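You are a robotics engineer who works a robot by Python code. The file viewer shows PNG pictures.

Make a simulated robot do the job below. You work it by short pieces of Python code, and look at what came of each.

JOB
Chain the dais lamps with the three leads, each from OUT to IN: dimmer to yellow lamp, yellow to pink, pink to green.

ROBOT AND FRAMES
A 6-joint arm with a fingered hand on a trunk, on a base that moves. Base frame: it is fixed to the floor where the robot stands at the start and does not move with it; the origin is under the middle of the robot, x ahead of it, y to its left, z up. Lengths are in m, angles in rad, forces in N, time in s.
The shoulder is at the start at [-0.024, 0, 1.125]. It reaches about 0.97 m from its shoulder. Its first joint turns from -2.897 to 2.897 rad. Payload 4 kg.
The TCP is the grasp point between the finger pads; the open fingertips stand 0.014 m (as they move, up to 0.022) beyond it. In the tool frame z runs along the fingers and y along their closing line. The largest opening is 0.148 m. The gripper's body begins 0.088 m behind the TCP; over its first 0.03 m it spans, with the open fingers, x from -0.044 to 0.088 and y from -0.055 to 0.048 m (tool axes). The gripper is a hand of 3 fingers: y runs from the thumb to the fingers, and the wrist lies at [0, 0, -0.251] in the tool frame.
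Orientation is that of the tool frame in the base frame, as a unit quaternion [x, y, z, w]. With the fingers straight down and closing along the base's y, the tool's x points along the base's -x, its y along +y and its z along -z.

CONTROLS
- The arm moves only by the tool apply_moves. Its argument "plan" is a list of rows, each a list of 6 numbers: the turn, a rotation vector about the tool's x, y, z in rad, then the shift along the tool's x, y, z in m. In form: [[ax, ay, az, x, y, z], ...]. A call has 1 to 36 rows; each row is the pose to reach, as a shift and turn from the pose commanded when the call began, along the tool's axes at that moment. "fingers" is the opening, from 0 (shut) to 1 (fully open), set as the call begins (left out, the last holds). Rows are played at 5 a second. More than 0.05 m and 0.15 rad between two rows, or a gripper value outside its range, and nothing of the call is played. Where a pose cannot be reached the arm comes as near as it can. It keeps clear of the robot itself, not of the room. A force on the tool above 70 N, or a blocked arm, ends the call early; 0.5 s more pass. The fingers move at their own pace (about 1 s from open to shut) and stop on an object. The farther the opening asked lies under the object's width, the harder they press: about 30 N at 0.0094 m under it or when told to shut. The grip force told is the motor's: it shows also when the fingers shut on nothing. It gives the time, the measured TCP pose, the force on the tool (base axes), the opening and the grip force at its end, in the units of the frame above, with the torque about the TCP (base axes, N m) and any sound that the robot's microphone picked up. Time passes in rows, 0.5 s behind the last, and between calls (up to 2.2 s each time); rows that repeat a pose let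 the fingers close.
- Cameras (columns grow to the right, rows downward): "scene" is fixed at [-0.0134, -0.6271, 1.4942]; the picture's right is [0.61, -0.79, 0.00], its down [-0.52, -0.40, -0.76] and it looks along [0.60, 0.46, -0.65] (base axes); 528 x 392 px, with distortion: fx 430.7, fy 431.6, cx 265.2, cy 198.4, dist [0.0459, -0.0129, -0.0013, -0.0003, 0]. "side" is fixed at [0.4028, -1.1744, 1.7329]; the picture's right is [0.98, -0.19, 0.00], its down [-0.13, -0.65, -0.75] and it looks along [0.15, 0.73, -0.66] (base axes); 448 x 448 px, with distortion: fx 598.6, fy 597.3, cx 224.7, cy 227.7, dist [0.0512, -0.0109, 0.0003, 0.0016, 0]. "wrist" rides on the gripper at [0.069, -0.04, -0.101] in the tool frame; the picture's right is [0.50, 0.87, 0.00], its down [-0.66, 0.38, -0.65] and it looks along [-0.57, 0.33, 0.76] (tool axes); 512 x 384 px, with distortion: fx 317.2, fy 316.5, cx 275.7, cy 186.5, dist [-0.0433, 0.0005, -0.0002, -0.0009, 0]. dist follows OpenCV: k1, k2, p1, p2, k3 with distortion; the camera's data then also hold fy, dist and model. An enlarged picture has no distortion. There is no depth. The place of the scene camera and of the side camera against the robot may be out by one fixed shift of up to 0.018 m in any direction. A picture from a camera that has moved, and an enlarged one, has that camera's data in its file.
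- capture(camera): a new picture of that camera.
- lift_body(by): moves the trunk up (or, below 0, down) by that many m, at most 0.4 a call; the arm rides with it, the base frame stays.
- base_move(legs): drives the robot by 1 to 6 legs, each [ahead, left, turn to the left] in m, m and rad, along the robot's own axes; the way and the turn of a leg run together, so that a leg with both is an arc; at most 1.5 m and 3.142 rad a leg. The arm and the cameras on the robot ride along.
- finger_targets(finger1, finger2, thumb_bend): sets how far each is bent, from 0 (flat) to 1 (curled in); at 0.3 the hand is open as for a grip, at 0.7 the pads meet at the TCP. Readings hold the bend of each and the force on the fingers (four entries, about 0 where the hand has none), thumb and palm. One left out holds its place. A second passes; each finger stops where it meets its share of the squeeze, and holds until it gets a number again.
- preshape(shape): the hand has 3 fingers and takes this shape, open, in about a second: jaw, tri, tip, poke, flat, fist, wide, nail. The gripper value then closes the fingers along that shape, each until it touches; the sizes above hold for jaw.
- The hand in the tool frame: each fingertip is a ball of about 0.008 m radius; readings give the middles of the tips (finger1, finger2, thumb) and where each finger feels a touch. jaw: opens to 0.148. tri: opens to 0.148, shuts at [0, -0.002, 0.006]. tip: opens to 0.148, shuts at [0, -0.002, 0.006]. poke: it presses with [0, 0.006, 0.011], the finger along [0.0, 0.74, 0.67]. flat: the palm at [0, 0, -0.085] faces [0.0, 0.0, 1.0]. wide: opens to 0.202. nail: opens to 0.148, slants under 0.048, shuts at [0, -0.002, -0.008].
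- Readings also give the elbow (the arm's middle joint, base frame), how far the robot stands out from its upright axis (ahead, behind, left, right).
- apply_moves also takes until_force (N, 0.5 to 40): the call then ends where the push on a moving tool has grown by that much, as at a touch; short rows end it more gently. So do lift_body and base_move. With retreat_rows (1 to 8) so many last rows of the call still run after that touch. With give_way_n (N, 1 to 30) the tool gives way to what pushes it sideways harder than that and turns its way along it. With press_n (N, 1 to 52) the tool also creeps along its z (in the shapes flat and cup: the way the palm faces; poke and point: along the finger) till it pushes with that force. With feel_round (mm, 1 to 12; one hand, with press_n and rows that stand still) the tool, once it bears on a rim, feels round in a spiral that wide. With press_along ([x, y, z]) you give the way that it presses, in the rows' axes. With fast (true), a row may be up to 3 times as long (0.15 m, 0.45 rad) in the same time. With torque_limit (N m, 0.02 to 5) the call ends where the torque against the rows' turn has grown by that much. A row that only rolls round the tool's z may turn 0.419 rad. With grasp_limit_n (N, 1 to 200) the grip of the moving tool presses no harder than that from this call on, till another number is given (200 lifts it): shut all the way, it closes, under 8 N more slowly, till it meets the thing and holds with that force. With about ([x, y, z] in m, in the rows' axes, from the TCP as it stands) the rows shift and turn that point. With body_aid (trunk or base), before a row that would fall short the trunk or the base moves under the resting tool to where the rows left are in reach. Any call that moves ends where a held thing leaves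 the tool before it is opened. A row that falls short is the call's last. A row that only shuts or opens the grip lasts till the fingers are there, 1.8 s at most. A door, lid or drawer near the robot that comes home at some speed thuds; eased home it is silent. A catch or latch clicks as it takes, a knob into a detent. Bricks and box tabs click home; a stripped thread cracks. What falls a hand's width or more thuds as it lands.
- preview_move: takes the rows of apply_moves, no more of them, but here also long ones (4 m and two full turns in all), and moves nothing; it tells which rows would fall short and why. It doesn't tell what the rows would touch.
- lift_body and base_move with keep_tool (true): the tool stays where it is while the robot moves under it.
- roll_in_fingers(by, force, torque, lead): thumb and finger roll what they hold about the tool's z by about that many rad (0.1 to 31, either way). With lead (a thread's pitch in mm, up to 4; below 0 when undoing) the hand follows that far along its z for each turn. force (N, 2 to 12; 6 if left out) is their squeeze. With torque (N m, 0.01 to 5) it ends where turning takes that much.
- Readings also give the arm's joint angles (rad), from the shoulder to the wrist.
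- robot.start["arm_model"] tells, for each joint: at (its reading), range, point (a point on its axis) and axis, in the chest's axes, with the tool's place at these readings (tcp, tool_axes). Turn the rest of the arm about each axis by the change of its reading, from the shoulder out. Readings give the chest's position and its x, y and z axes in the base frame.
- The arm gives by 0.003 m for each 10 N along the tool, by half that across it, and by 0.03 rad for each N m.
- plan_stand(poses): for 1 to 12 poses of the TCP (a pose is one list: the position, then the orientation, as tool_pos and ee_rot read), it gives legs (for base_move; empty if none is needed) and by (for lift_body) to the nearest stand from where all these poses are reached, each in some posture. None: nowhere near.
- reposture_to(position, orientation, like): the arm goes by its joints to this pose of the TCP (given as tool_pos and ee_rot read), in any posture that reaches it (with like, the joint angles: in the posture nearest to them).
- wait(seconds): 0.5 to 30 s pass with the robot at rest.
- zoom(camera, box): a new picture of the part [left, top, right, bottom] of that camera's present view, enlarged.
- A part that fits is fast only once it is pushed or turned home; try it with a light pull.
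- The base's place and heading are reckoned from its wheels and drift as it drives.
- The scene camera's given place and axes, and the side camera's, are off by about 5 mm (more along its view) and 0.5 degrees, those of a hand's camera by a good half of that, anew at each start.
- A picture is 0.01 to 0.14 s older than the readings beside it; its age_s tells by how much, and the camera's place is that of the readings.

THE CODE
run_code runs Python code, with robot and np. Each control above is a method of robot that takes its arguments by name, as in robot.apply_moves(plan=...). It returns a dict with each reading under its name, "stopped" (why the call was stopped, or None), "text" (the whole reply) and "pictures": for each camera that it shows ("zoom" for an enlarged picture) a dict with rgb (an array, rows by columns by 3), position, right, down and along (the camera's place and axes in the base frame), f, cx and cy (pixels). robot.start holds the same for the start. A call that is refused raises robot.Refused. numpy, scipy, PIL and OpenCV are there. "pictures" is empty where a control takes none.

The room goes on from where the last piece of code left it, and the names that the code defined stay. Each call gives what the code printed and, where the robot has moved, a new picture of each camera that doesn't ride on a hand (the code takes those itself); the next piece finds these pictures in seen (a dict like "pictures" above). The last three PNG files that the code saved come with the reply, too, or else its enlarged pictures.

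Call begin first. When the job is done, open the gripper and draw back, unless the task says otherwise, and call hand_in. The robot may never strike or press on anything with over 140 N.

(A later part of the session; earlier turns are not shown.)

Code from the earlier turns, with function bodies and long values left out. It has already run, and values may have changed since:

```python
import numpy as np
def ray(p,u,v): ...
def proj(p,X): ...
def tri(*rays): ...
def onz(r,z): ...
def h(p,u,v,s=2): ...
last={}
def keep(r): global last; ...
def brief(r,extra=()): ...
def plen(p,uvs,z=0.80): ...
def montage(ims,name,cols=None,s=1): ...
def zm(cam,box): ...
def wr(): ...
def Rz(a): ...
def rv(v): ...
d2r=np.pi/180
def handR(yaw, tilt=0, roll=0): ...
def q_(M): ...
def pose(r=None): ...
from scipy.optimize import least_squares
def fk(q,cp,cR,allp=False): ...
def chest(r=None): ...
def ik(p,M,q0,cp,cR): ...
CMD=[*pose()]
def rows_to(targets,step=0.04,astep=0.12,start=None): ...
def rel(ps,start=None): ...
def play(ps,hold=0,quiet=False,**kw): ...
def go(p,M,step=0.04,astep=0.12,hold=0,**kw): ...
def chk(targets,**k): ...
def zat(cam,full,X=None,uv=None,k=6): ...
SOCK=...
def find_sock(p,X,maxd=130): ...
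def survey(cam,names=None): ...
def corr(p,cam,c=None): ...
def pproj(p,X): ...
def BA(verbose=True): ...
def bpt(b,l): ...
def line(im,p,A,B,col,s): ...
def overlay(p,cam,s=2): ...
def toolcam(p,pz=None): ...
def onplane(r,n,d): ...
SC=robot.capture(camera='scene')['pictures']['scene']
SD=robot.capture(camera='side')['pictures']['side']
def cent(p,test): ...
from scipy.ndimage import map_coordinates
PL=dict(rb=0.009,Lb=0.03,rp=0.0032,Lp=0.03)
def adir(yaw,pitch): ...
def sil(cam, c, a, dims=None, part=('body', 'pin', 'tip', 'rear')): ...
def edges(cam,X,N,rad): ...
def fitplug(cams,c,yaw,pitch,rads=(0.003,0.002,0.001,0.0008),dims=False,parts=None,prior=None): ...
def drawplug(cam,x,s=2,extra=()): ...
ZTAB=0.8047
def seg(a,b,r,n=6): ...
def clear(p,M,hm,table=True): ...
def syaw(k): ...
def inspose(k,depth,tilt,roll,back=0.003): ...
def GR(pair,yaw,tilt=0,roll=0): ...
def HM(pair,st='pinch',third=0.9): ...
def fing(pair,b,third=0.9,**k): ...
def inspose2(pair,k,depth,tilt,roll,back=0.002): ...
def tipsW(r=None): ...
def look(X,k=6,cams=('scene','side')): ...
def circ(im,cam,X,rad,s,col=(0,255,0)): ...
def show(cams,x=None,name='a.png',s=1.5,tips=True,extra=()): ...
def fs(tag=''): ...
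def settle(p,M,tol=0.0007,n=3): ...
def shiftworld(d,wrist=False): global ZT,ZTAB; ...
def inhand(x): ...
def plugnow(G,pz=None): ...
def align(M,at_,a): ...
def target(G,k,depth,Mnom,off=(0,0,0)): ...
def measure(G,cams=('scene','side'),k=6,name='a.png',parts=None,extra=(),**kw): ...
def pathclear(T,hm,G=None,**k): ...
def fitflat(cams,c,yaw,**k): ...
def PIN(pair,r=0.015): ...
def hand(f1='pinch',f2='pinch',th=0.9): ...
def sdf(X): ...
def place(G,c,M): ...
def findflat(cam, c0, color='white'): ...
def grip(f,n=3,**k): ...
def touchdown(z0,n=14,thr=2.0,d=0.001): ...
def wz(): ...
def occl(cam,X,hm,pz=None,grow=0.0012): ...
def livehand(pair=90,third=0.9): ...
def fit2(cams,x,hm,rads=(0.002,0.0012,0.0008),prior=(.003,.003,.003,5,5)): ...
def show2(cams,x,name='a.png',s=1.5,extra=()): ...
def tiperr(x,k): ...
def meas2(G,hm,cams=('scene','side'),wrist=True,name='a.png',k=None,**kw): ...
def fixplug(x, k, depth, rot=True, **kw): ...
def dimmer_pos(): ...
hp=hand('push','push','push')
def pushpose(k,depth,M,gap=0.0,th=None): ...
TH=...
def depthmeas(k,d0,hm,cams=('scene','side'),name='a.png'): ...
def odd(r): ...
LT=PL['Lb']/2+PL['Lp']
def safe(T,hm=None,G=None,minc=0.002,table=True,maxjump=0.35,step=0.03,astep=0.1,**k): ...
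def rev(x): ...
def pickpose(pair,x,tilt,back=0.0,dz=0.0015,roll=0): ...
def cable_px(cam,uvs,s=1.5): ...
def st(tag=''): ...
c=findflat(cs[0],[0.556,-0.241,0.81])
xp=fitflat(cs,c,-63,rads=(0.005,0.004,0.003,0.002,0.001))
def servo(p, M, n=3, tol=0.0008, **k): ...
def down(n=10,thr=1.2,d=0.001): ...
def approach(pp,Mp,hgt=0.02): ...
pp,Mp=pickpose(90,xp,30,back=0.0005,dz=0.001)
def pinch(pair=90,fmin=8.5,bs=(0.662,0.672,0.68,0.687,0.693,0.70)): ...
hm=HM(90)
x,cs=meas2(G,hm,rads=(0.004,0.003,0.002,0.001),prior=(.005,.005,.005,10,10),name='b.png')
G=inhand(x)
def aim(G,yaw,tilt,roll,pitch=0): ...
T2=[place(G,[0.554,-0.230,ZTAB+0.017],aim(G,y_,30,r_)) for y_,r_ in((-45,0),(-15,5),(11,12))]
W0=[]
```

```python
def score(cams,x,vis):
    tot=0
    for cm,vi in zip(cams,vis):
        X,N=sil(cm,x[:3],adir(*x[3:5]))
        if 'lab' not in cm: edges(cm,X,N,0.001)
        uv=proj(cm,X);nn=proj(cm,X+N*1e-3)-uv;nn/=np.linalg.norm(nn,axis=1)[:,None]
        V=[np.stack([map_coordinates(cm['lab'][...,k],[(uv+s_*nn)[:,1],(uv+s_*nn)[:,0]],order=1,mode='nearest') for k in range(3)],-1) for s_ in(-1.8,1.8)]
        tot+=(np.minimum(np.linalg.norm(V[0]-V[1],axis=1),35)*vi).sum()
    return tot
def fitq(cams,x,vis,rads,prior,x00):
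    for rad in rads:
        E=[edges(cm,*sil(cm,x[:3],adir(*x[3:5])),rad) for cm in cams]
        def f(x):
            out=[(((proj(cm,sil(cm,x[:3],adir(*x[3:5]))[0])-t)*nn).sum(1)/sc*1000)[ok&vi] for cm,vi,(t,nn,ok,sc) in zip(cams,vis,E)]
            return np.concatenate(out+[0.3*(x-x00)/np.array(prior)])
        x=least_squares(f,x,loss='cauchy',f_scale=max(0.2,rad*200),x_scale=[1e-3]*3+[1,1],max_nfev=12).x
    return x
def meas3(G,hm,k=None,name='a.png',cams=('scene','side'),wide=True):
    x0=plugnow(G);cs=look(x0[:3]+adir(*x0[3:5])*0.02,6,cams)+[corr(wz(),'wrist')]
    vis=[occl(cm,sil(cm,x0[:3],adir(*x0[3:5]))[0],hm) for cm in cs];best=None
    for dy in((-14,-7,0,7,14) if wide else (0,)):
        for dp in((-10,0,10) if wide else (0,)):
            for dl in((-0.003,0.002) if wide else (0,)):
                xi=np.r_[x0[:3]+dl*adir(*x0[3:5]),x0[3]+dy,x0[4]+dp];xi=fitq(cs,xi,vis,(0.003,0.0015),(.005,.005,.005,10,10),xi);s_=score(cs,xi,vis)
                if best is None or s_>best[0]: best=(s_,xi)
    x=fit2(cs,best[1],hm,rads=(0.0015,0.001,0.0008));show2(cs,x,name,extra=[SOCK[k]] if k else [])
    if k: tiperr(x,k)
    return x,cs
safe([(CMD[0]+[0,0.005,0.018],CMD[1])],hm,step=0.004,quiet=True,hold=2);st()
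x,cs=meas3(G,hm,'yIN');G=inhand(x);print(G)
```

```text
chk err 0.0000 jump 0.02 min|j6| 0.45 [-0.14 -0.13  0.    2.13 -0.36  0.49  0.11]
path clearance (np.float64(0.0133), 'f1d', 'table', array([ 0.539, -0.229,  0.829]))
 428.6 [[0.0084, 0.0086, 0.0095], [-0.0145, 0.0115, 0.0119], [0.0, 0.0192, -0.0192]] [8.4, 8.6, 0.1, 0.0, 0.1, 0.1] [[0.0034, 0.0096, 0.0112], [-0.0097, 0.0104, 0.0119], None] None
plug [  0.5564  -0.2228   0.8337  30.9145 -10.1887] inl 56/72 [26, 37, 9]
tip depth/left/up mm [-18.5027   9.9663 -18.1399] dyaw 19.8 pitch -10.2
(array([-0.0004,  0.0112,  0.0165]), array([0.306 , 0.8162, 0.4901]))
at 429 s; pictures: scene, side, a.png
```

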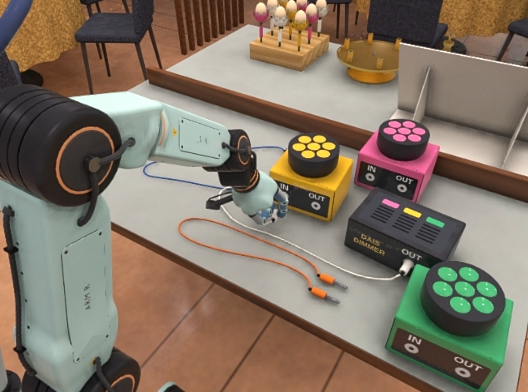

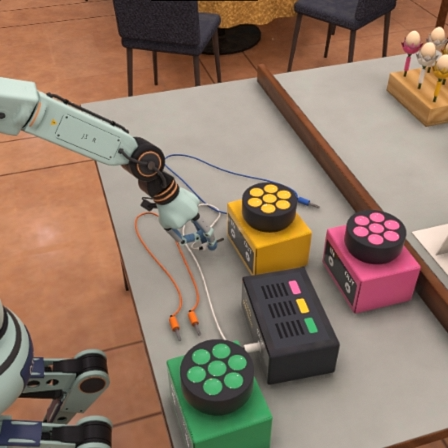

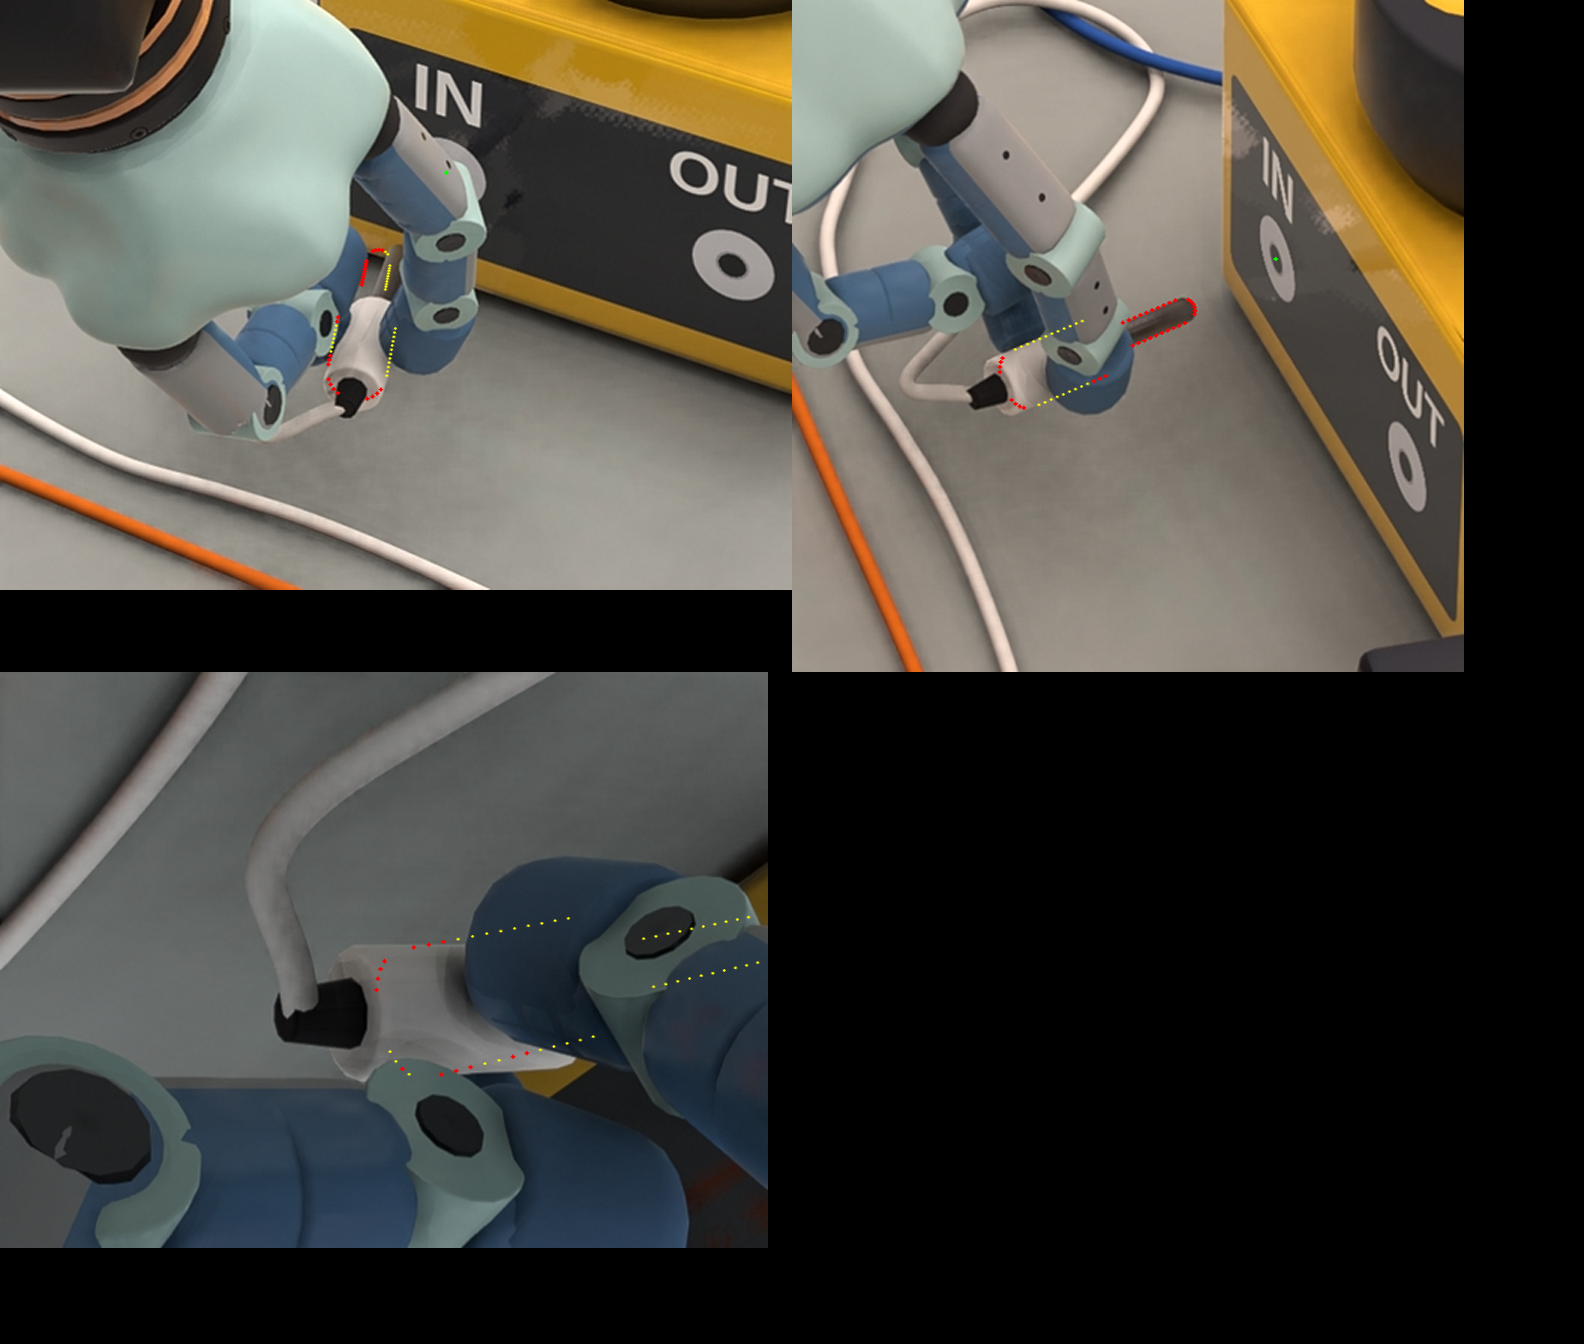

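```python
_sil0=sil
def sil(cam,c,a,dims=None,part=('body','pin','tip','rear')):
    X,N=_sil0(cam,c,a,dims,part);v=c-cam['position'];v=v/np.linalg.norm(v);n=np.cross(a,v);n/=np.linalg.norm(n);w_=np.cross(a,n)
    e=a-v*(a@v);e/=np.linalg.norm(e);wr_=w_*(-np.sign(w_@e));X2=[];N2=[]
    for t,r_ in((0.003,0.0036),(0.005,0.0032),(0.0065,0.0029)):
        X2.append(c-a*(PL['Lb']/2+t)+n*r_);N2.append(n);X2.append(c-a*(PL['Lb']/2+t)-n*r_);N2.append(-n)
    for th in(-.5,0,.5):
        X2.append(c-a*(PL['Lb']/2+0.0078)+(np.cos(th)*wr_+np.sin(th)*n)*0.0027);N2.append(-e*np.cos(th)+n*np.sin(th)*abs(a@v))
    return np.r_[X,X2],np.r_[N,N2]
def live(third=0.9):
    S_,nm=HM(90,'pinch',third);S_=S_.copy();tp=np.array(last['fingertips'])
    for i in range(3):
        blk=S_[i*18:(i+1)*18];d=tp[i]-blk[-1,:3];blk[:,:3]+=np.linspace(0,1,18)[:,None]*d
    return S_,nm
def manual(cs,tips,tails,s=1.5):
    t,e1=tri(*[h(cs[i],*uv,s) for i,uv in tips.items()]);r_,e2=tri(*[h(cs[i],*uv,s) for i,uv in tails.items()])
    u=(t-r_)/np.linalg.norm(t-r_);print('manual',t,e1,r_,e2,np.linalg.norm(t-r_))
    return np.r_[t-u*(LT-0.001),np.degrees(np.arctan2(u[1],u[0])),np.degrees(np.arcsin(u[2]))]
x=manual(cs,{0:(393,251),1:(398,308)},{0:(347,409),1:(180,398),2:(285,346)});print(x)
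hm=live();x=fit2(cs,x,hm,rads=(0.0015,0.001,0.0008));show2(cs,x);tiperr(x,'yIN');G=inhand(x);print(G)
```

```text
manual [ 0.5923 -0.206   0.8309] [0.0003 0.0003] [ 0.5323 -0.236   0.8374] [0.0006 0.0006 0.0011] 0.06740167794828558
[ 0.554  -0.2251  0.835  26.5625 -5.5416]
plug [ 0.5526 -0.226   0.8355 24.5081 -3.5529] inl 91/112 [37, 50, 25]
tip depth/left/up mm [-20.9159   3.0267 -11.312 ] dyaw 13.4 pitch -3.6
(array([-0.0029,  0.0076,  0.0135]), array([0.1801, 0.8884, 0.4223]))
at 429 s; pictures: a.png
```

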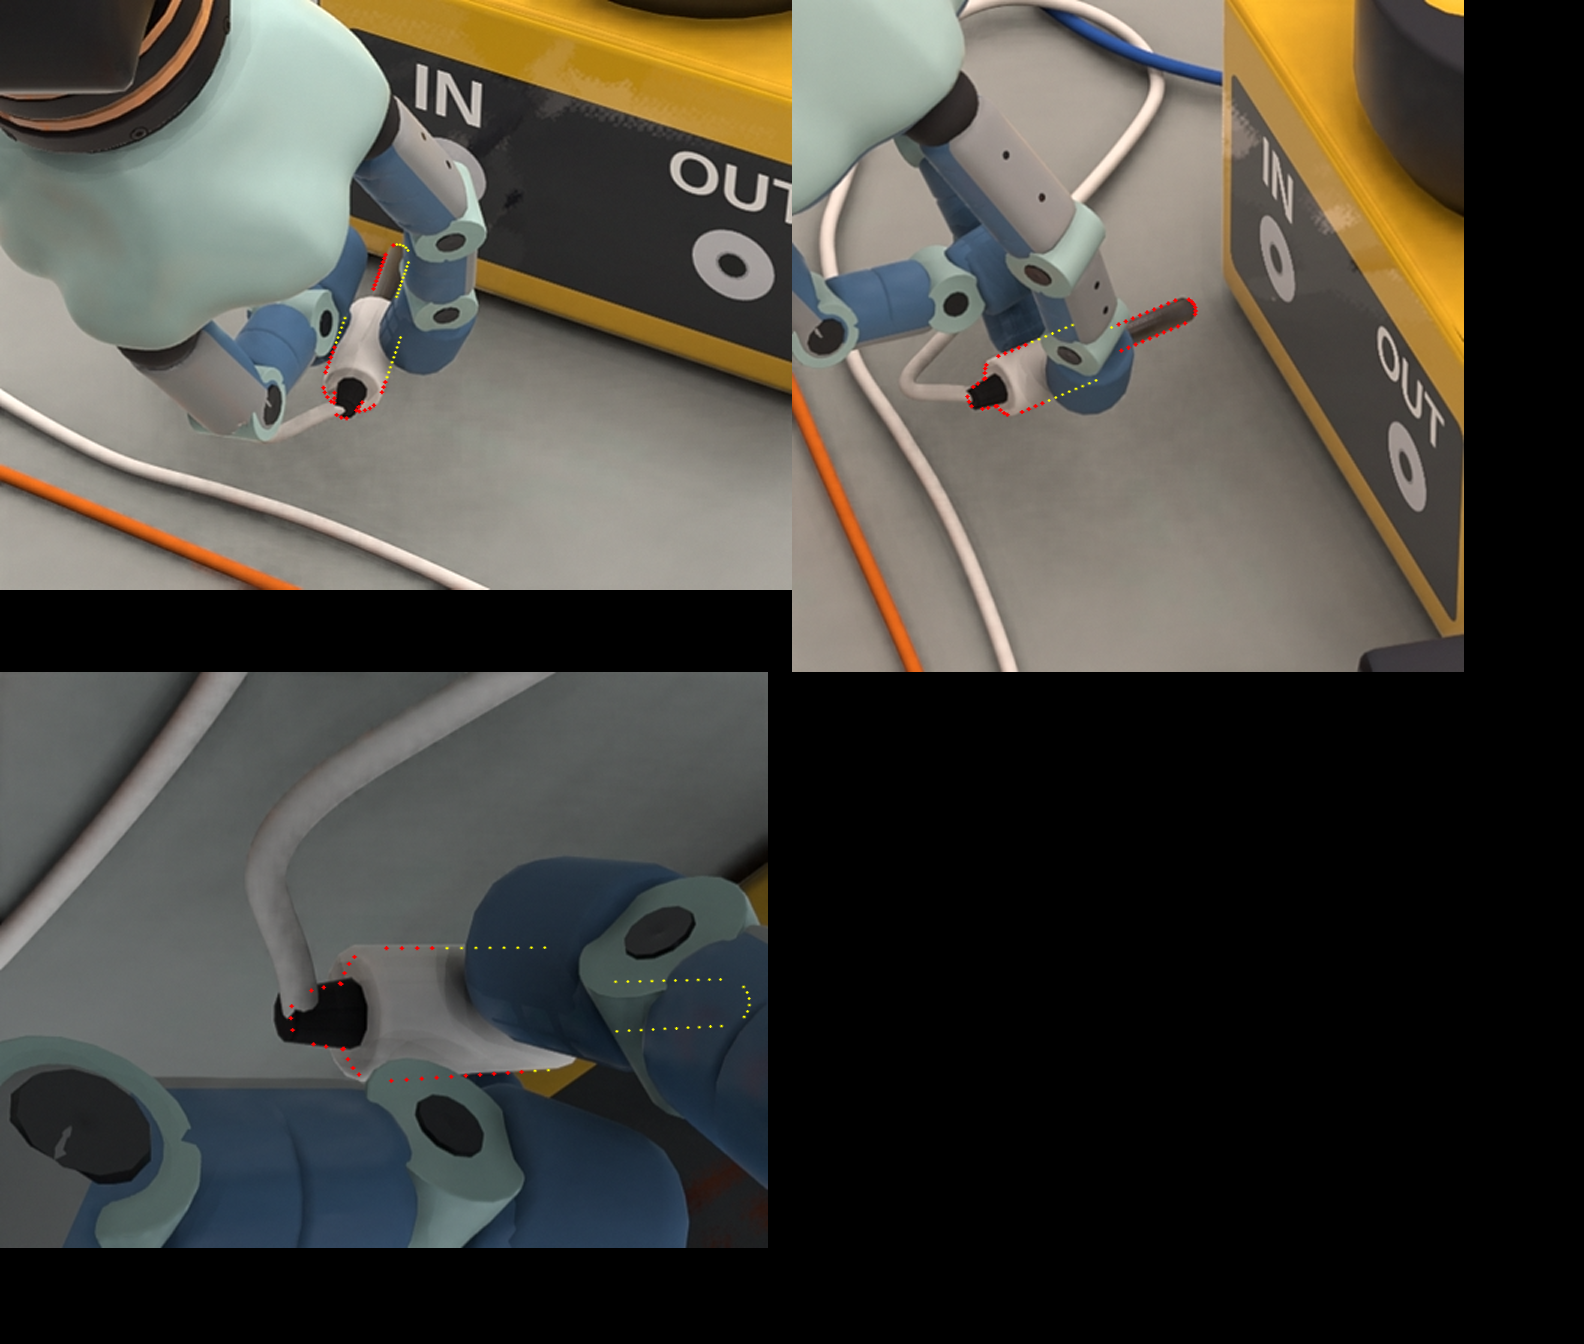

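```python
k='yIN';a=adir(syaw(k),0)
T=[target(G,k,-0.006,GR(90,syaw(k),30,10))]
print([clear(*target(G,k,d,T[0][1]),hm) for d in(0,0.015,0.02)])
if safe(T,hm,G,step=0.004,astep=0.035,hold=3,quiet=True):
    st();x,cs=meas3(G,hm,k,wide=False);G=inhand(x);print(G)
    fixplug(x,k,-0.003);x,cs=meas3(G,hm,k,wide=False);G=inhand(x);print(G)
```

```text
[(np.float64(0.0338), 'f1d', 'y'), (np.float64(0.0188), 'f1d', 'y'), (np.float64(0.0138), 'f1d', 'y')]
chk err 0.0000 jump 0.07 min|j6| 0.50 [-0.23 -0.11  0.    2.09 -0.6   0.56  0.62]
path clearance (np.float64(0.006), 'plug', 'y', array([ 0.552, -0.212,  0.852]))
 430.8 [[0.009, 0.0092, 0.0077], [-0.0145, 0.0115, 0.0119], [0.0, 0.0192, -0.0192]] [8.5, 8.6, 0.0, 0.0, 0.1, 0.0] [[0.004, 0.0091, 0.0122], [-0.0099, 0.0103, 0.012], None] None
plug [ 0.564  -0.2173  0.8433 12.1956 -0.2334] inl 80/97 [27, 46, 24]
tip depth/left/up mm [-6.7347  0.1004 -0.9302] dyaw 1.1 pitch -0.2
(array([-0.0027,  0.008 ,  0.0139]), array([0.1997, 0.8841, 0.4225]))
plug [ 0.5679 -0.2146  0.8449 11.0376  0.1839] inl 87/100 [28, 48, 24]
tip depth/left/up mm [-2.3937  1.0319  0.9661] dyaw -0.1 pitch 0.2
(array([-0.003 ,  0.0079,  0.0137]), array([0.1941, 0.8884, 0.4159]))
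at 432 s; pictures: scene, side, a.png
```

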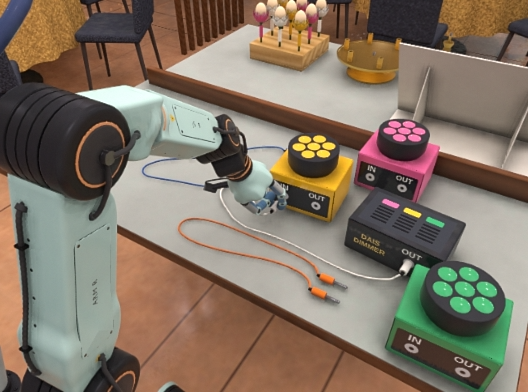

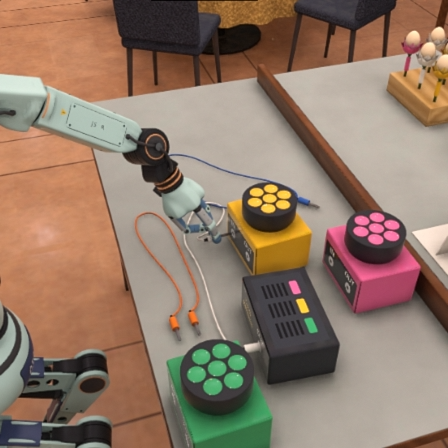

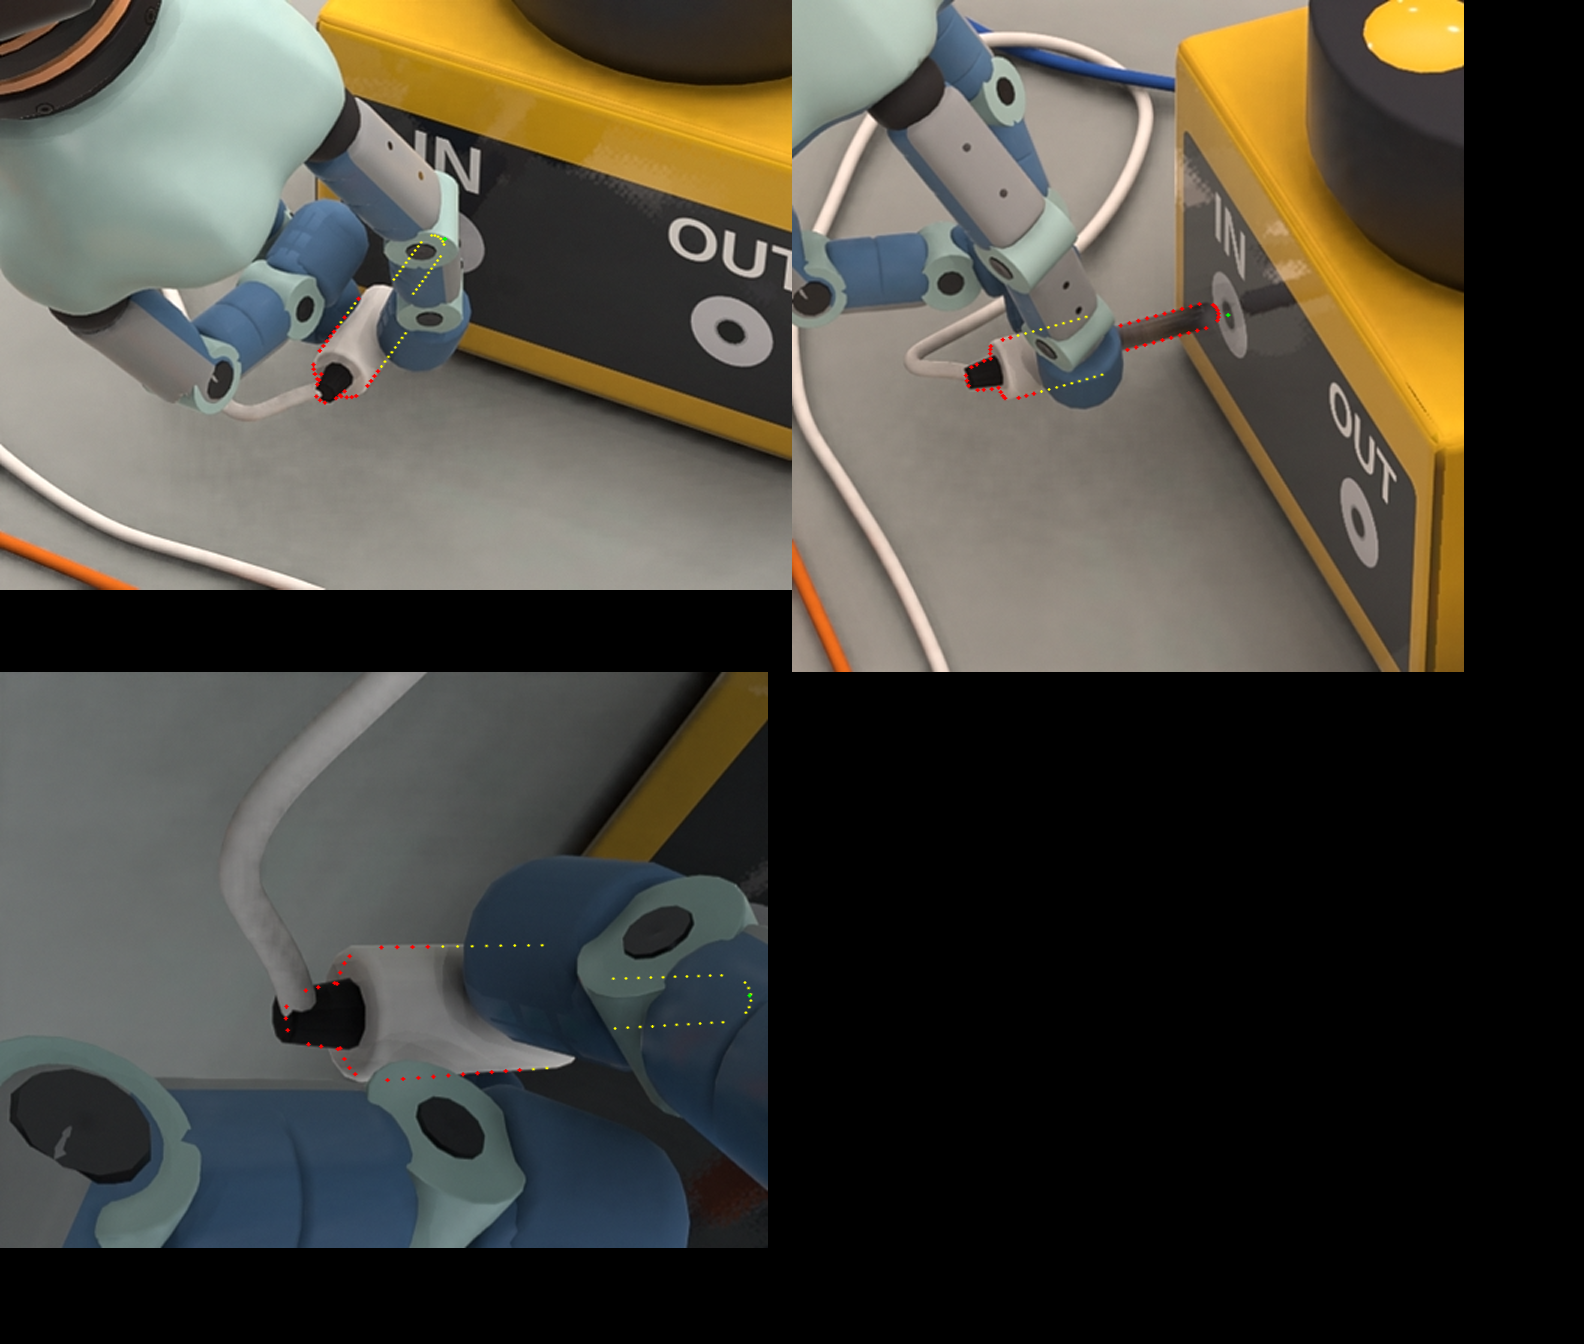

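```python
def trim(x,k,depth,gain=0.7,**kw):
    e=tiperr(x,k);d=Rz(syaw(k)*d2r)@np.array([depth-e[0],-e[1]*gain,-e[2]*gain])
    return go(CMD[0]+d,CMD[1],step=0.002,hold=2,quiet=True,**kw)
def insert(k,x,hm,goal=0.016,fmax=7.5,cams=('scene','side')):
    global G
    a=adir(syaw(k),0)
    for i in range(3):
        e=tiperr(x,k)
        if np.hypot(e[1],e[2])<0.0009: break
        trim(x,k,-0.0015);x,cs=meas3(G,hm,k,wide=False,cams=cams);G=inhand(x)
    r=trim(x,k,0.005,until_force=3);x,cs=meas3(G,hm,k,wide=False,cams=cams);G=inhand(x);print('entered?',r['force'],r['stopped'])
    if tiperr(x,k)[0]<0.002: return x
    for i in range(7):
        r=go(CMD[0]+a*0.0035,CMD[1],step=0.002,hold=2,quiet=True);F=-np.array(r['mean force'])@a
        print('F',r['mean force'],odd(r));st()
        x,cs=meas3(G,live(),k,wide=False,cams=cams);G=inhand(x)
        if r['stopped'] or F>fmax or tiperr(x,k)[0]>goal: break
    return x
x=insert(k,x,hm)
```

```text
tip depth/left/up mm [-2.3937  1.0319  0.9661] dyaw -0.1 pitch 0.2
tip depth/left/up mm [-2.3937  1.0319  0.9661] dyaw -0.1 pitch 0.2
plug [ 0.5684 -0.2157  0.8443 10.7581  0.0956] inl 88/102 [30, 48, 24]
tip depth/left/up mm [-2.1642 -0.2804  0.3065] dyaw -0.3 pitch 0.1
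tip depth/left/up mm [-2.1642 -0.2804  0.3065] dyaw -0.3 pitch 0.1
tip depth/left/up mm [-2.1642 -0.2804  0.3065] dyaw -0.3 pitch 0.1
plug [ 0.5749 -0.2144  0.8447 11.1629 -0.4505] inl 79/90 [28, 37, 25]
tip depth/left/up mm [ 4.505  -0.022   0.2961] dyaw 0.1 pitch -0.5
entered? [0.1, 0.5, -1.0] None
tip depth/left/up mm [ 4.505  -0.022   0.2961] dyaw 0.1 pitch -0.5
F [-0.41, -0.56, -0.25] {}
 434.7 [[0.009, 0.0084, 0.0082], [-0.0145, 0.0115, 0.0119], [0.0, 0.0192, -0.0192]] [8.6, 8.5, 0.0, 0.0, 0.0, 0.1] [[0.004, 0.0093, 0.0116], [-0.01, 0.0104, 0.0118], None] None
plug [ 0.5778 -0.2147  0.8453 10.8863 -0.2952] inl 91/98 [30, 37, 31]
tip depth/left/up mm [ 7.2632 -1.0272  1.0208] dyaw -0.2 pitch -0.3
tip depth/left/up mm [ 7.2632 -1.0272  1.0208] dyaw -0.2 pitch -0.3
F [-1.36, -0.23, -0.61] {}
 435.6 [[0.0076, 0.0081, 0.0085], [-0.0156, 0.0116, 0.0112], [0.0, 0.0192, -0.0192]] [8.5, 8.8, 0.0, 0.0, 0.0, 0.0] [[0.0046, 0.0084, 0.0116], [-0.0098, 0.0097, 0.0125], None] None
plug [ 0.5808 -0.2133  0.8442 11.7457 -0.3182] inl 74/89 [28, 36, 25]
tip depth/left/up mm [10.49    0.4051 -0.1571] dyaw 0.7 pitch -0.3
tip depth/left/up mm [10.49    0.4051 -0.1571] dyaw 0.7 pitch -0.3
F [-3.89, 0.31, -0.04] {}
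 436.4 [[0.0077, 0.0057, 0.0077], [-0.0158, 0.0099, 0.0104], [0.0, 0.0192, -0.0192]] [8.7, 8.6, 0.0, 0.1, 0.0, 0.0] [[0.0048, 0.0078, 0.0123], [-0.0105, 0.0088, 0.0118], None] None
plug [ 0.5841 -0.2137  0.8446 11.9811  0.2138] inl 65/74 [23, 28, 23]
tip depth/left/up mm [13.6396 -0.4154  0.6805] dyaw 0.9 pitch 0.2
tip depth/left/up mm [13.6396 -0.4154  0.6805] dyaw 0.9 pitch 0.2
F [-5.19, -0.12, 0.25] {}
 437.5 [[0.0077, 0.0035, 0.0072], [-0.0149, 0.01, 0.0104], [0.0, 0.0192, -0.0192]] [9.1, 8.4, 0.0, 0.0, 0.1, 0.0] [[0.0029, 0.0059, 0.0146], [-0.0093, 0.0086, 0.0118], None] None
plug [ 0.5851 -0.2137  0.8441 12.1067  1.2358] inl 58/78 [25, 32, 21]
tip depth/left/up mm [14.578  -0.5647  0.9346] dyaw 1.0 pitch 1.2
tip depth/left/up mm [14.578  -0.5647  0.9346] dyaw 1.0 pitch 1.2
F [-5.2, -0.08, 1.55] {}
 438.4 [[0.0074, 0.0029, 0.0066], [-0.015, 0.0101, 0.01], [0.0, 0.0192, -0.0192]] [9.1, 8.7, 0.0, 0.0, 0.0, 0.0] [[0.003, 0.0048, 0.0136], [-0.0106, 0.0084, 0.0119], None] None
plug [ 0.5881 -0.2129  0.8438 11.562   1.8514] inl 67/80 [28, 31, 21]
tip depth/left/up mm [17.6991 -0.7854  1.1548] dyaw 0.5 pitch 1.9
tip depth/left/up mm [17.6991 -0.7854  1.1548] dyaw 0.5 pitch 1.9
at 438 s; pictures: scene, side, a.png
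```

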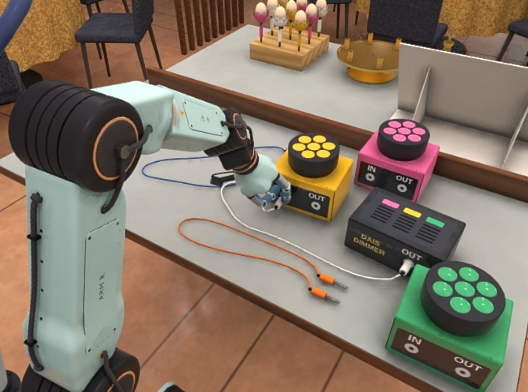

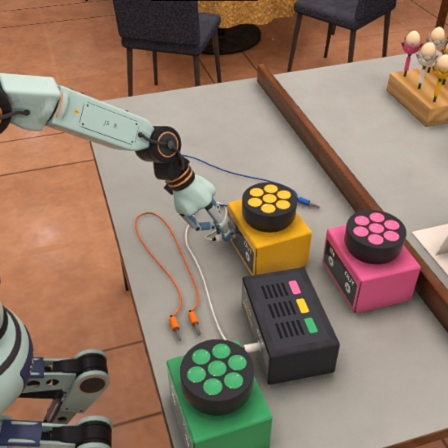

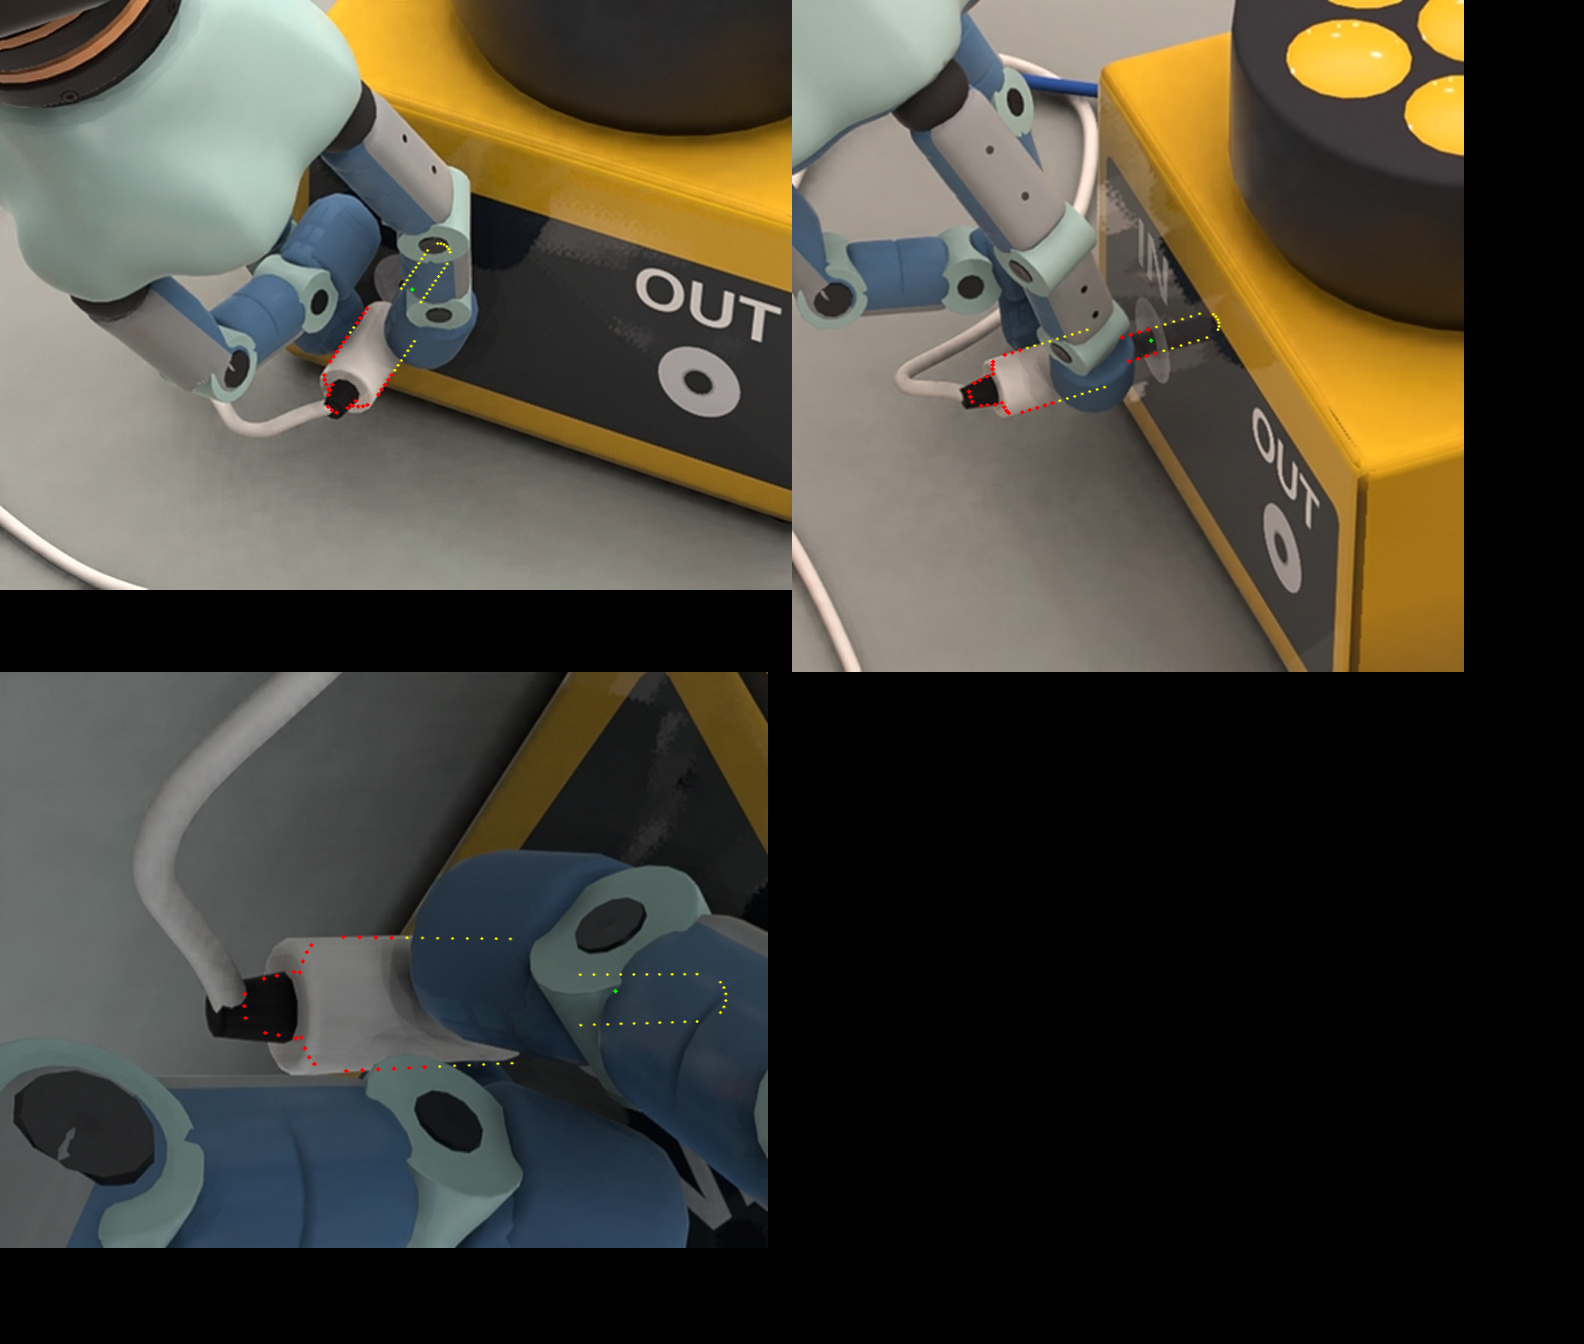

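```python
def sockmove(k,cam='scene'):
    full={'scene':SC,'side':SD}[cam];z=corr(zat(cam,corr(full,cam),SOCK[k]),cam);c=find_sock(z,SOCK[k])
    if c is None: print(k,'hidden');return None
    d=(onz(ray(z,*c),SOCK[k][2])-SOCK[k]);print(k,'moved mm',(d*1000).round(1));return d
def release(k,back=0.004,b=0.625):
    a=adir(syaw(k),0);go(CMD[0]-a*back,CMD[1],step=0.002,hold=2,quiet=True);print(last['mean force']);fing(90,b,None);st('released');CMD[:]=pose()
def behind(k,depth,Mq,tb=0.64,lift=0.03):
    global TH
    a=adir(syaw(k),0);up=-(Mq[:,2]-a*(Mq[:,2]@a));up/=np.linalg.norm(up)
    p1,_=pushpose(k,depth,Mq,0.008,np.array([0,-0.019,0.006]))
    if not safe([(CMD[0]-a*0.004+up*0.015,CMD[1]),(p1+up*lift,Mq)],HM(90,'open'),step=0.006,astep=0.05,quiet=True,minc=0.0005): return False
    keep(robot.finger_targets(finger1=0.64,finger2=0.64,thumb_bend=tb));keep(robot.wait(seconds=1));fs()
    TH=np.array(last['fingertips'][2]);CMD[:]=pose();t_=pushpose(k,depth,Mq,0.006)
    if not safe([t_],hp,step=0.005,hold=3,until_force=4,quiet=True): return False
    servo(*t_);return True
def press(k,n=14,fmax=19,watch=None):
    a=adir(syaw(k),0);p_start=pose()[0];snap=False
    for i in range(n):
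        r=go(CMD[0]+a*0.003,CMD[1],step=0.003,hold=2,quiet=True);F=-np.array(r['mean force'])@a
        tp=Rz(syaw(k)*d2r).T@(tipsW()[2]-SOCK[k])
        print('adv %.1f F %.1f'%((pose()[0]-p_start)@a*1000,F),r['mean force'],r['finger forces'],'thumb',(tp*1000).round(1),odd(r),r['stopped'])
        if watch and F>8:
            d=sockmove(watch)
            if d is not None and np.linalg.norm(d)>0.003: break
        if snap or F>fmax or r['stopped']: break
        snap='snap' in str(odd(r))
    return snap
release(k);sockmove('yOUT')
Mq=GR(90,syaw(k),30,15)
if behind(k,0.016,Mq):
    xs=np.r_[SOCK[k]+a*(0.016-LT),syaw(k),0]
    cs=look(xs[:3]-a*0.01,6)+[corr(wz(),'wrist')];show(cs,xs,'b.png')
    press(k,watch='yOUT')
    xs=np.r_[SOCK[k]+a*(0.03-LT),syaw(k),0]
    cs=look(xs[:3]-a*0.01,6)+[corr(wz(),'wrist')];show(cs,xs,'a.png')
```

```text
[-0.26, 1.12, -0.22]
released 440.5 [[0.0204, 0.0116, 0.0064], [-0.0214, 0.0111, 0.0062], [0.0006, 0.0181, -0.018]] [0.0, 0.0, 0.0, 0.1, 0.1, 0.0] None None
yOUT moved mm [ 0.  -0.1  0. ]
chk err 0.0000 jump 0.04 min|j6| 0.54 [-0.24 -0.16  0.    2.08 -0.61  0.54  0.41]
path clearance (np.float64(0.0117), 'f1d', 'y', array([ 0.575, -0.206,  0.856]))
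 444.6 [0.64, 0.64, 0.64] [[0.0169, 0.01, 0.0059], [-0.0164, 0.0095, 0.0061], [0.001, -0.0187, 0.0059]] [0.0, 0.1, 0.1, 0.0, 0.0, 0.1] 0.0182 0.1 None
chk err 0.0000 jump 0.01 min|j6| 0.45 [-0.21 -0.12  0.    2.12 -0.66  0.45  0.46]
path clearance (np.float64(0.0297), 'f1d', 'y', array([ 0.564, -0.214,  0.858]))
servo err [0.3892 0.0109 0.2888]
adv 3.2 F 0.2 [-0.24, 0.12, -0.09] [0.1, 0.0, 0.1, 0.0, 0.0, 0.0] thumb [-60.1   0.7   0.2] {} None
adv 5.2 F 3.1 [-3.11, -0.02, -0.06] [0.1, 0.1, 0.1, 0.1, 1.9, 0.1] thumb [-57.   -0.1   0.8] {} None
adv 7.8 F 5.0 [-5.08, 0.13, 1.25] [0.0, 0.0, 0.1, 0.0, 2.4, 0.0] thumb [-56.5  -0.1   0.6] {} None
adv 10.6 F 10.2 [-10.38, -0.07, 1.9] [0.1, 0.0, 0.0, 0.0, 3.2, 0.0] thumb [-54.8  -0.4   1.2] {} None
yOUT moved mm [ 0.  -0.1  0. ]
adv 13.3 F 13.8 [-14.04, -0.05, 3.48] [0.1, 0.1, 0.0, 0.1, 2.1, 0.0] thumb [-55.   -0.5  -0.3] {} None
yOUT moved mm [ 0.  -0.1  0. ]
adv 12.0 F 16.3 [-16.31, -1.29, 2.17] [0.0, 0.1, 0.0, 0.0, 12.7, 0.1] thumb [-52.5  -1.1  -1.1] {} None
yOUT moved mm [ 0.  -0.1  0. ]
adv 18.6 F 9.8 [-9.66, -1.49, 0.32] [0.0, 0.0, 0.0, 0.0, 6.5, 0.0] thumb [-44.1  -1.3   0.1] {} None
yOUT moved mm [ 0.  -0.1  0. ]
adv 19.3 F 11.0 [-10.88, -1.46, -0.07] [0.0, 0.0, 0.1, 0.1, 8.4, 0.0] thumb [-43.4  -0.6   0.7] {'heard': 'snap'} None
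yOUT moved mm [ 0.  -0.1  0. ]
adv 21.5 F 15.0 [-14.85, -1.97, 1.16] [0.0, 0.0, 0.1, 0.0, 11.4, 0.0] thumb [-42.   -1.3  -1.7] {} None
yOUT moved mm [ 0.  -0.1  0. ]
at 456 s; pictures: scene, side, b.png, a.png
```

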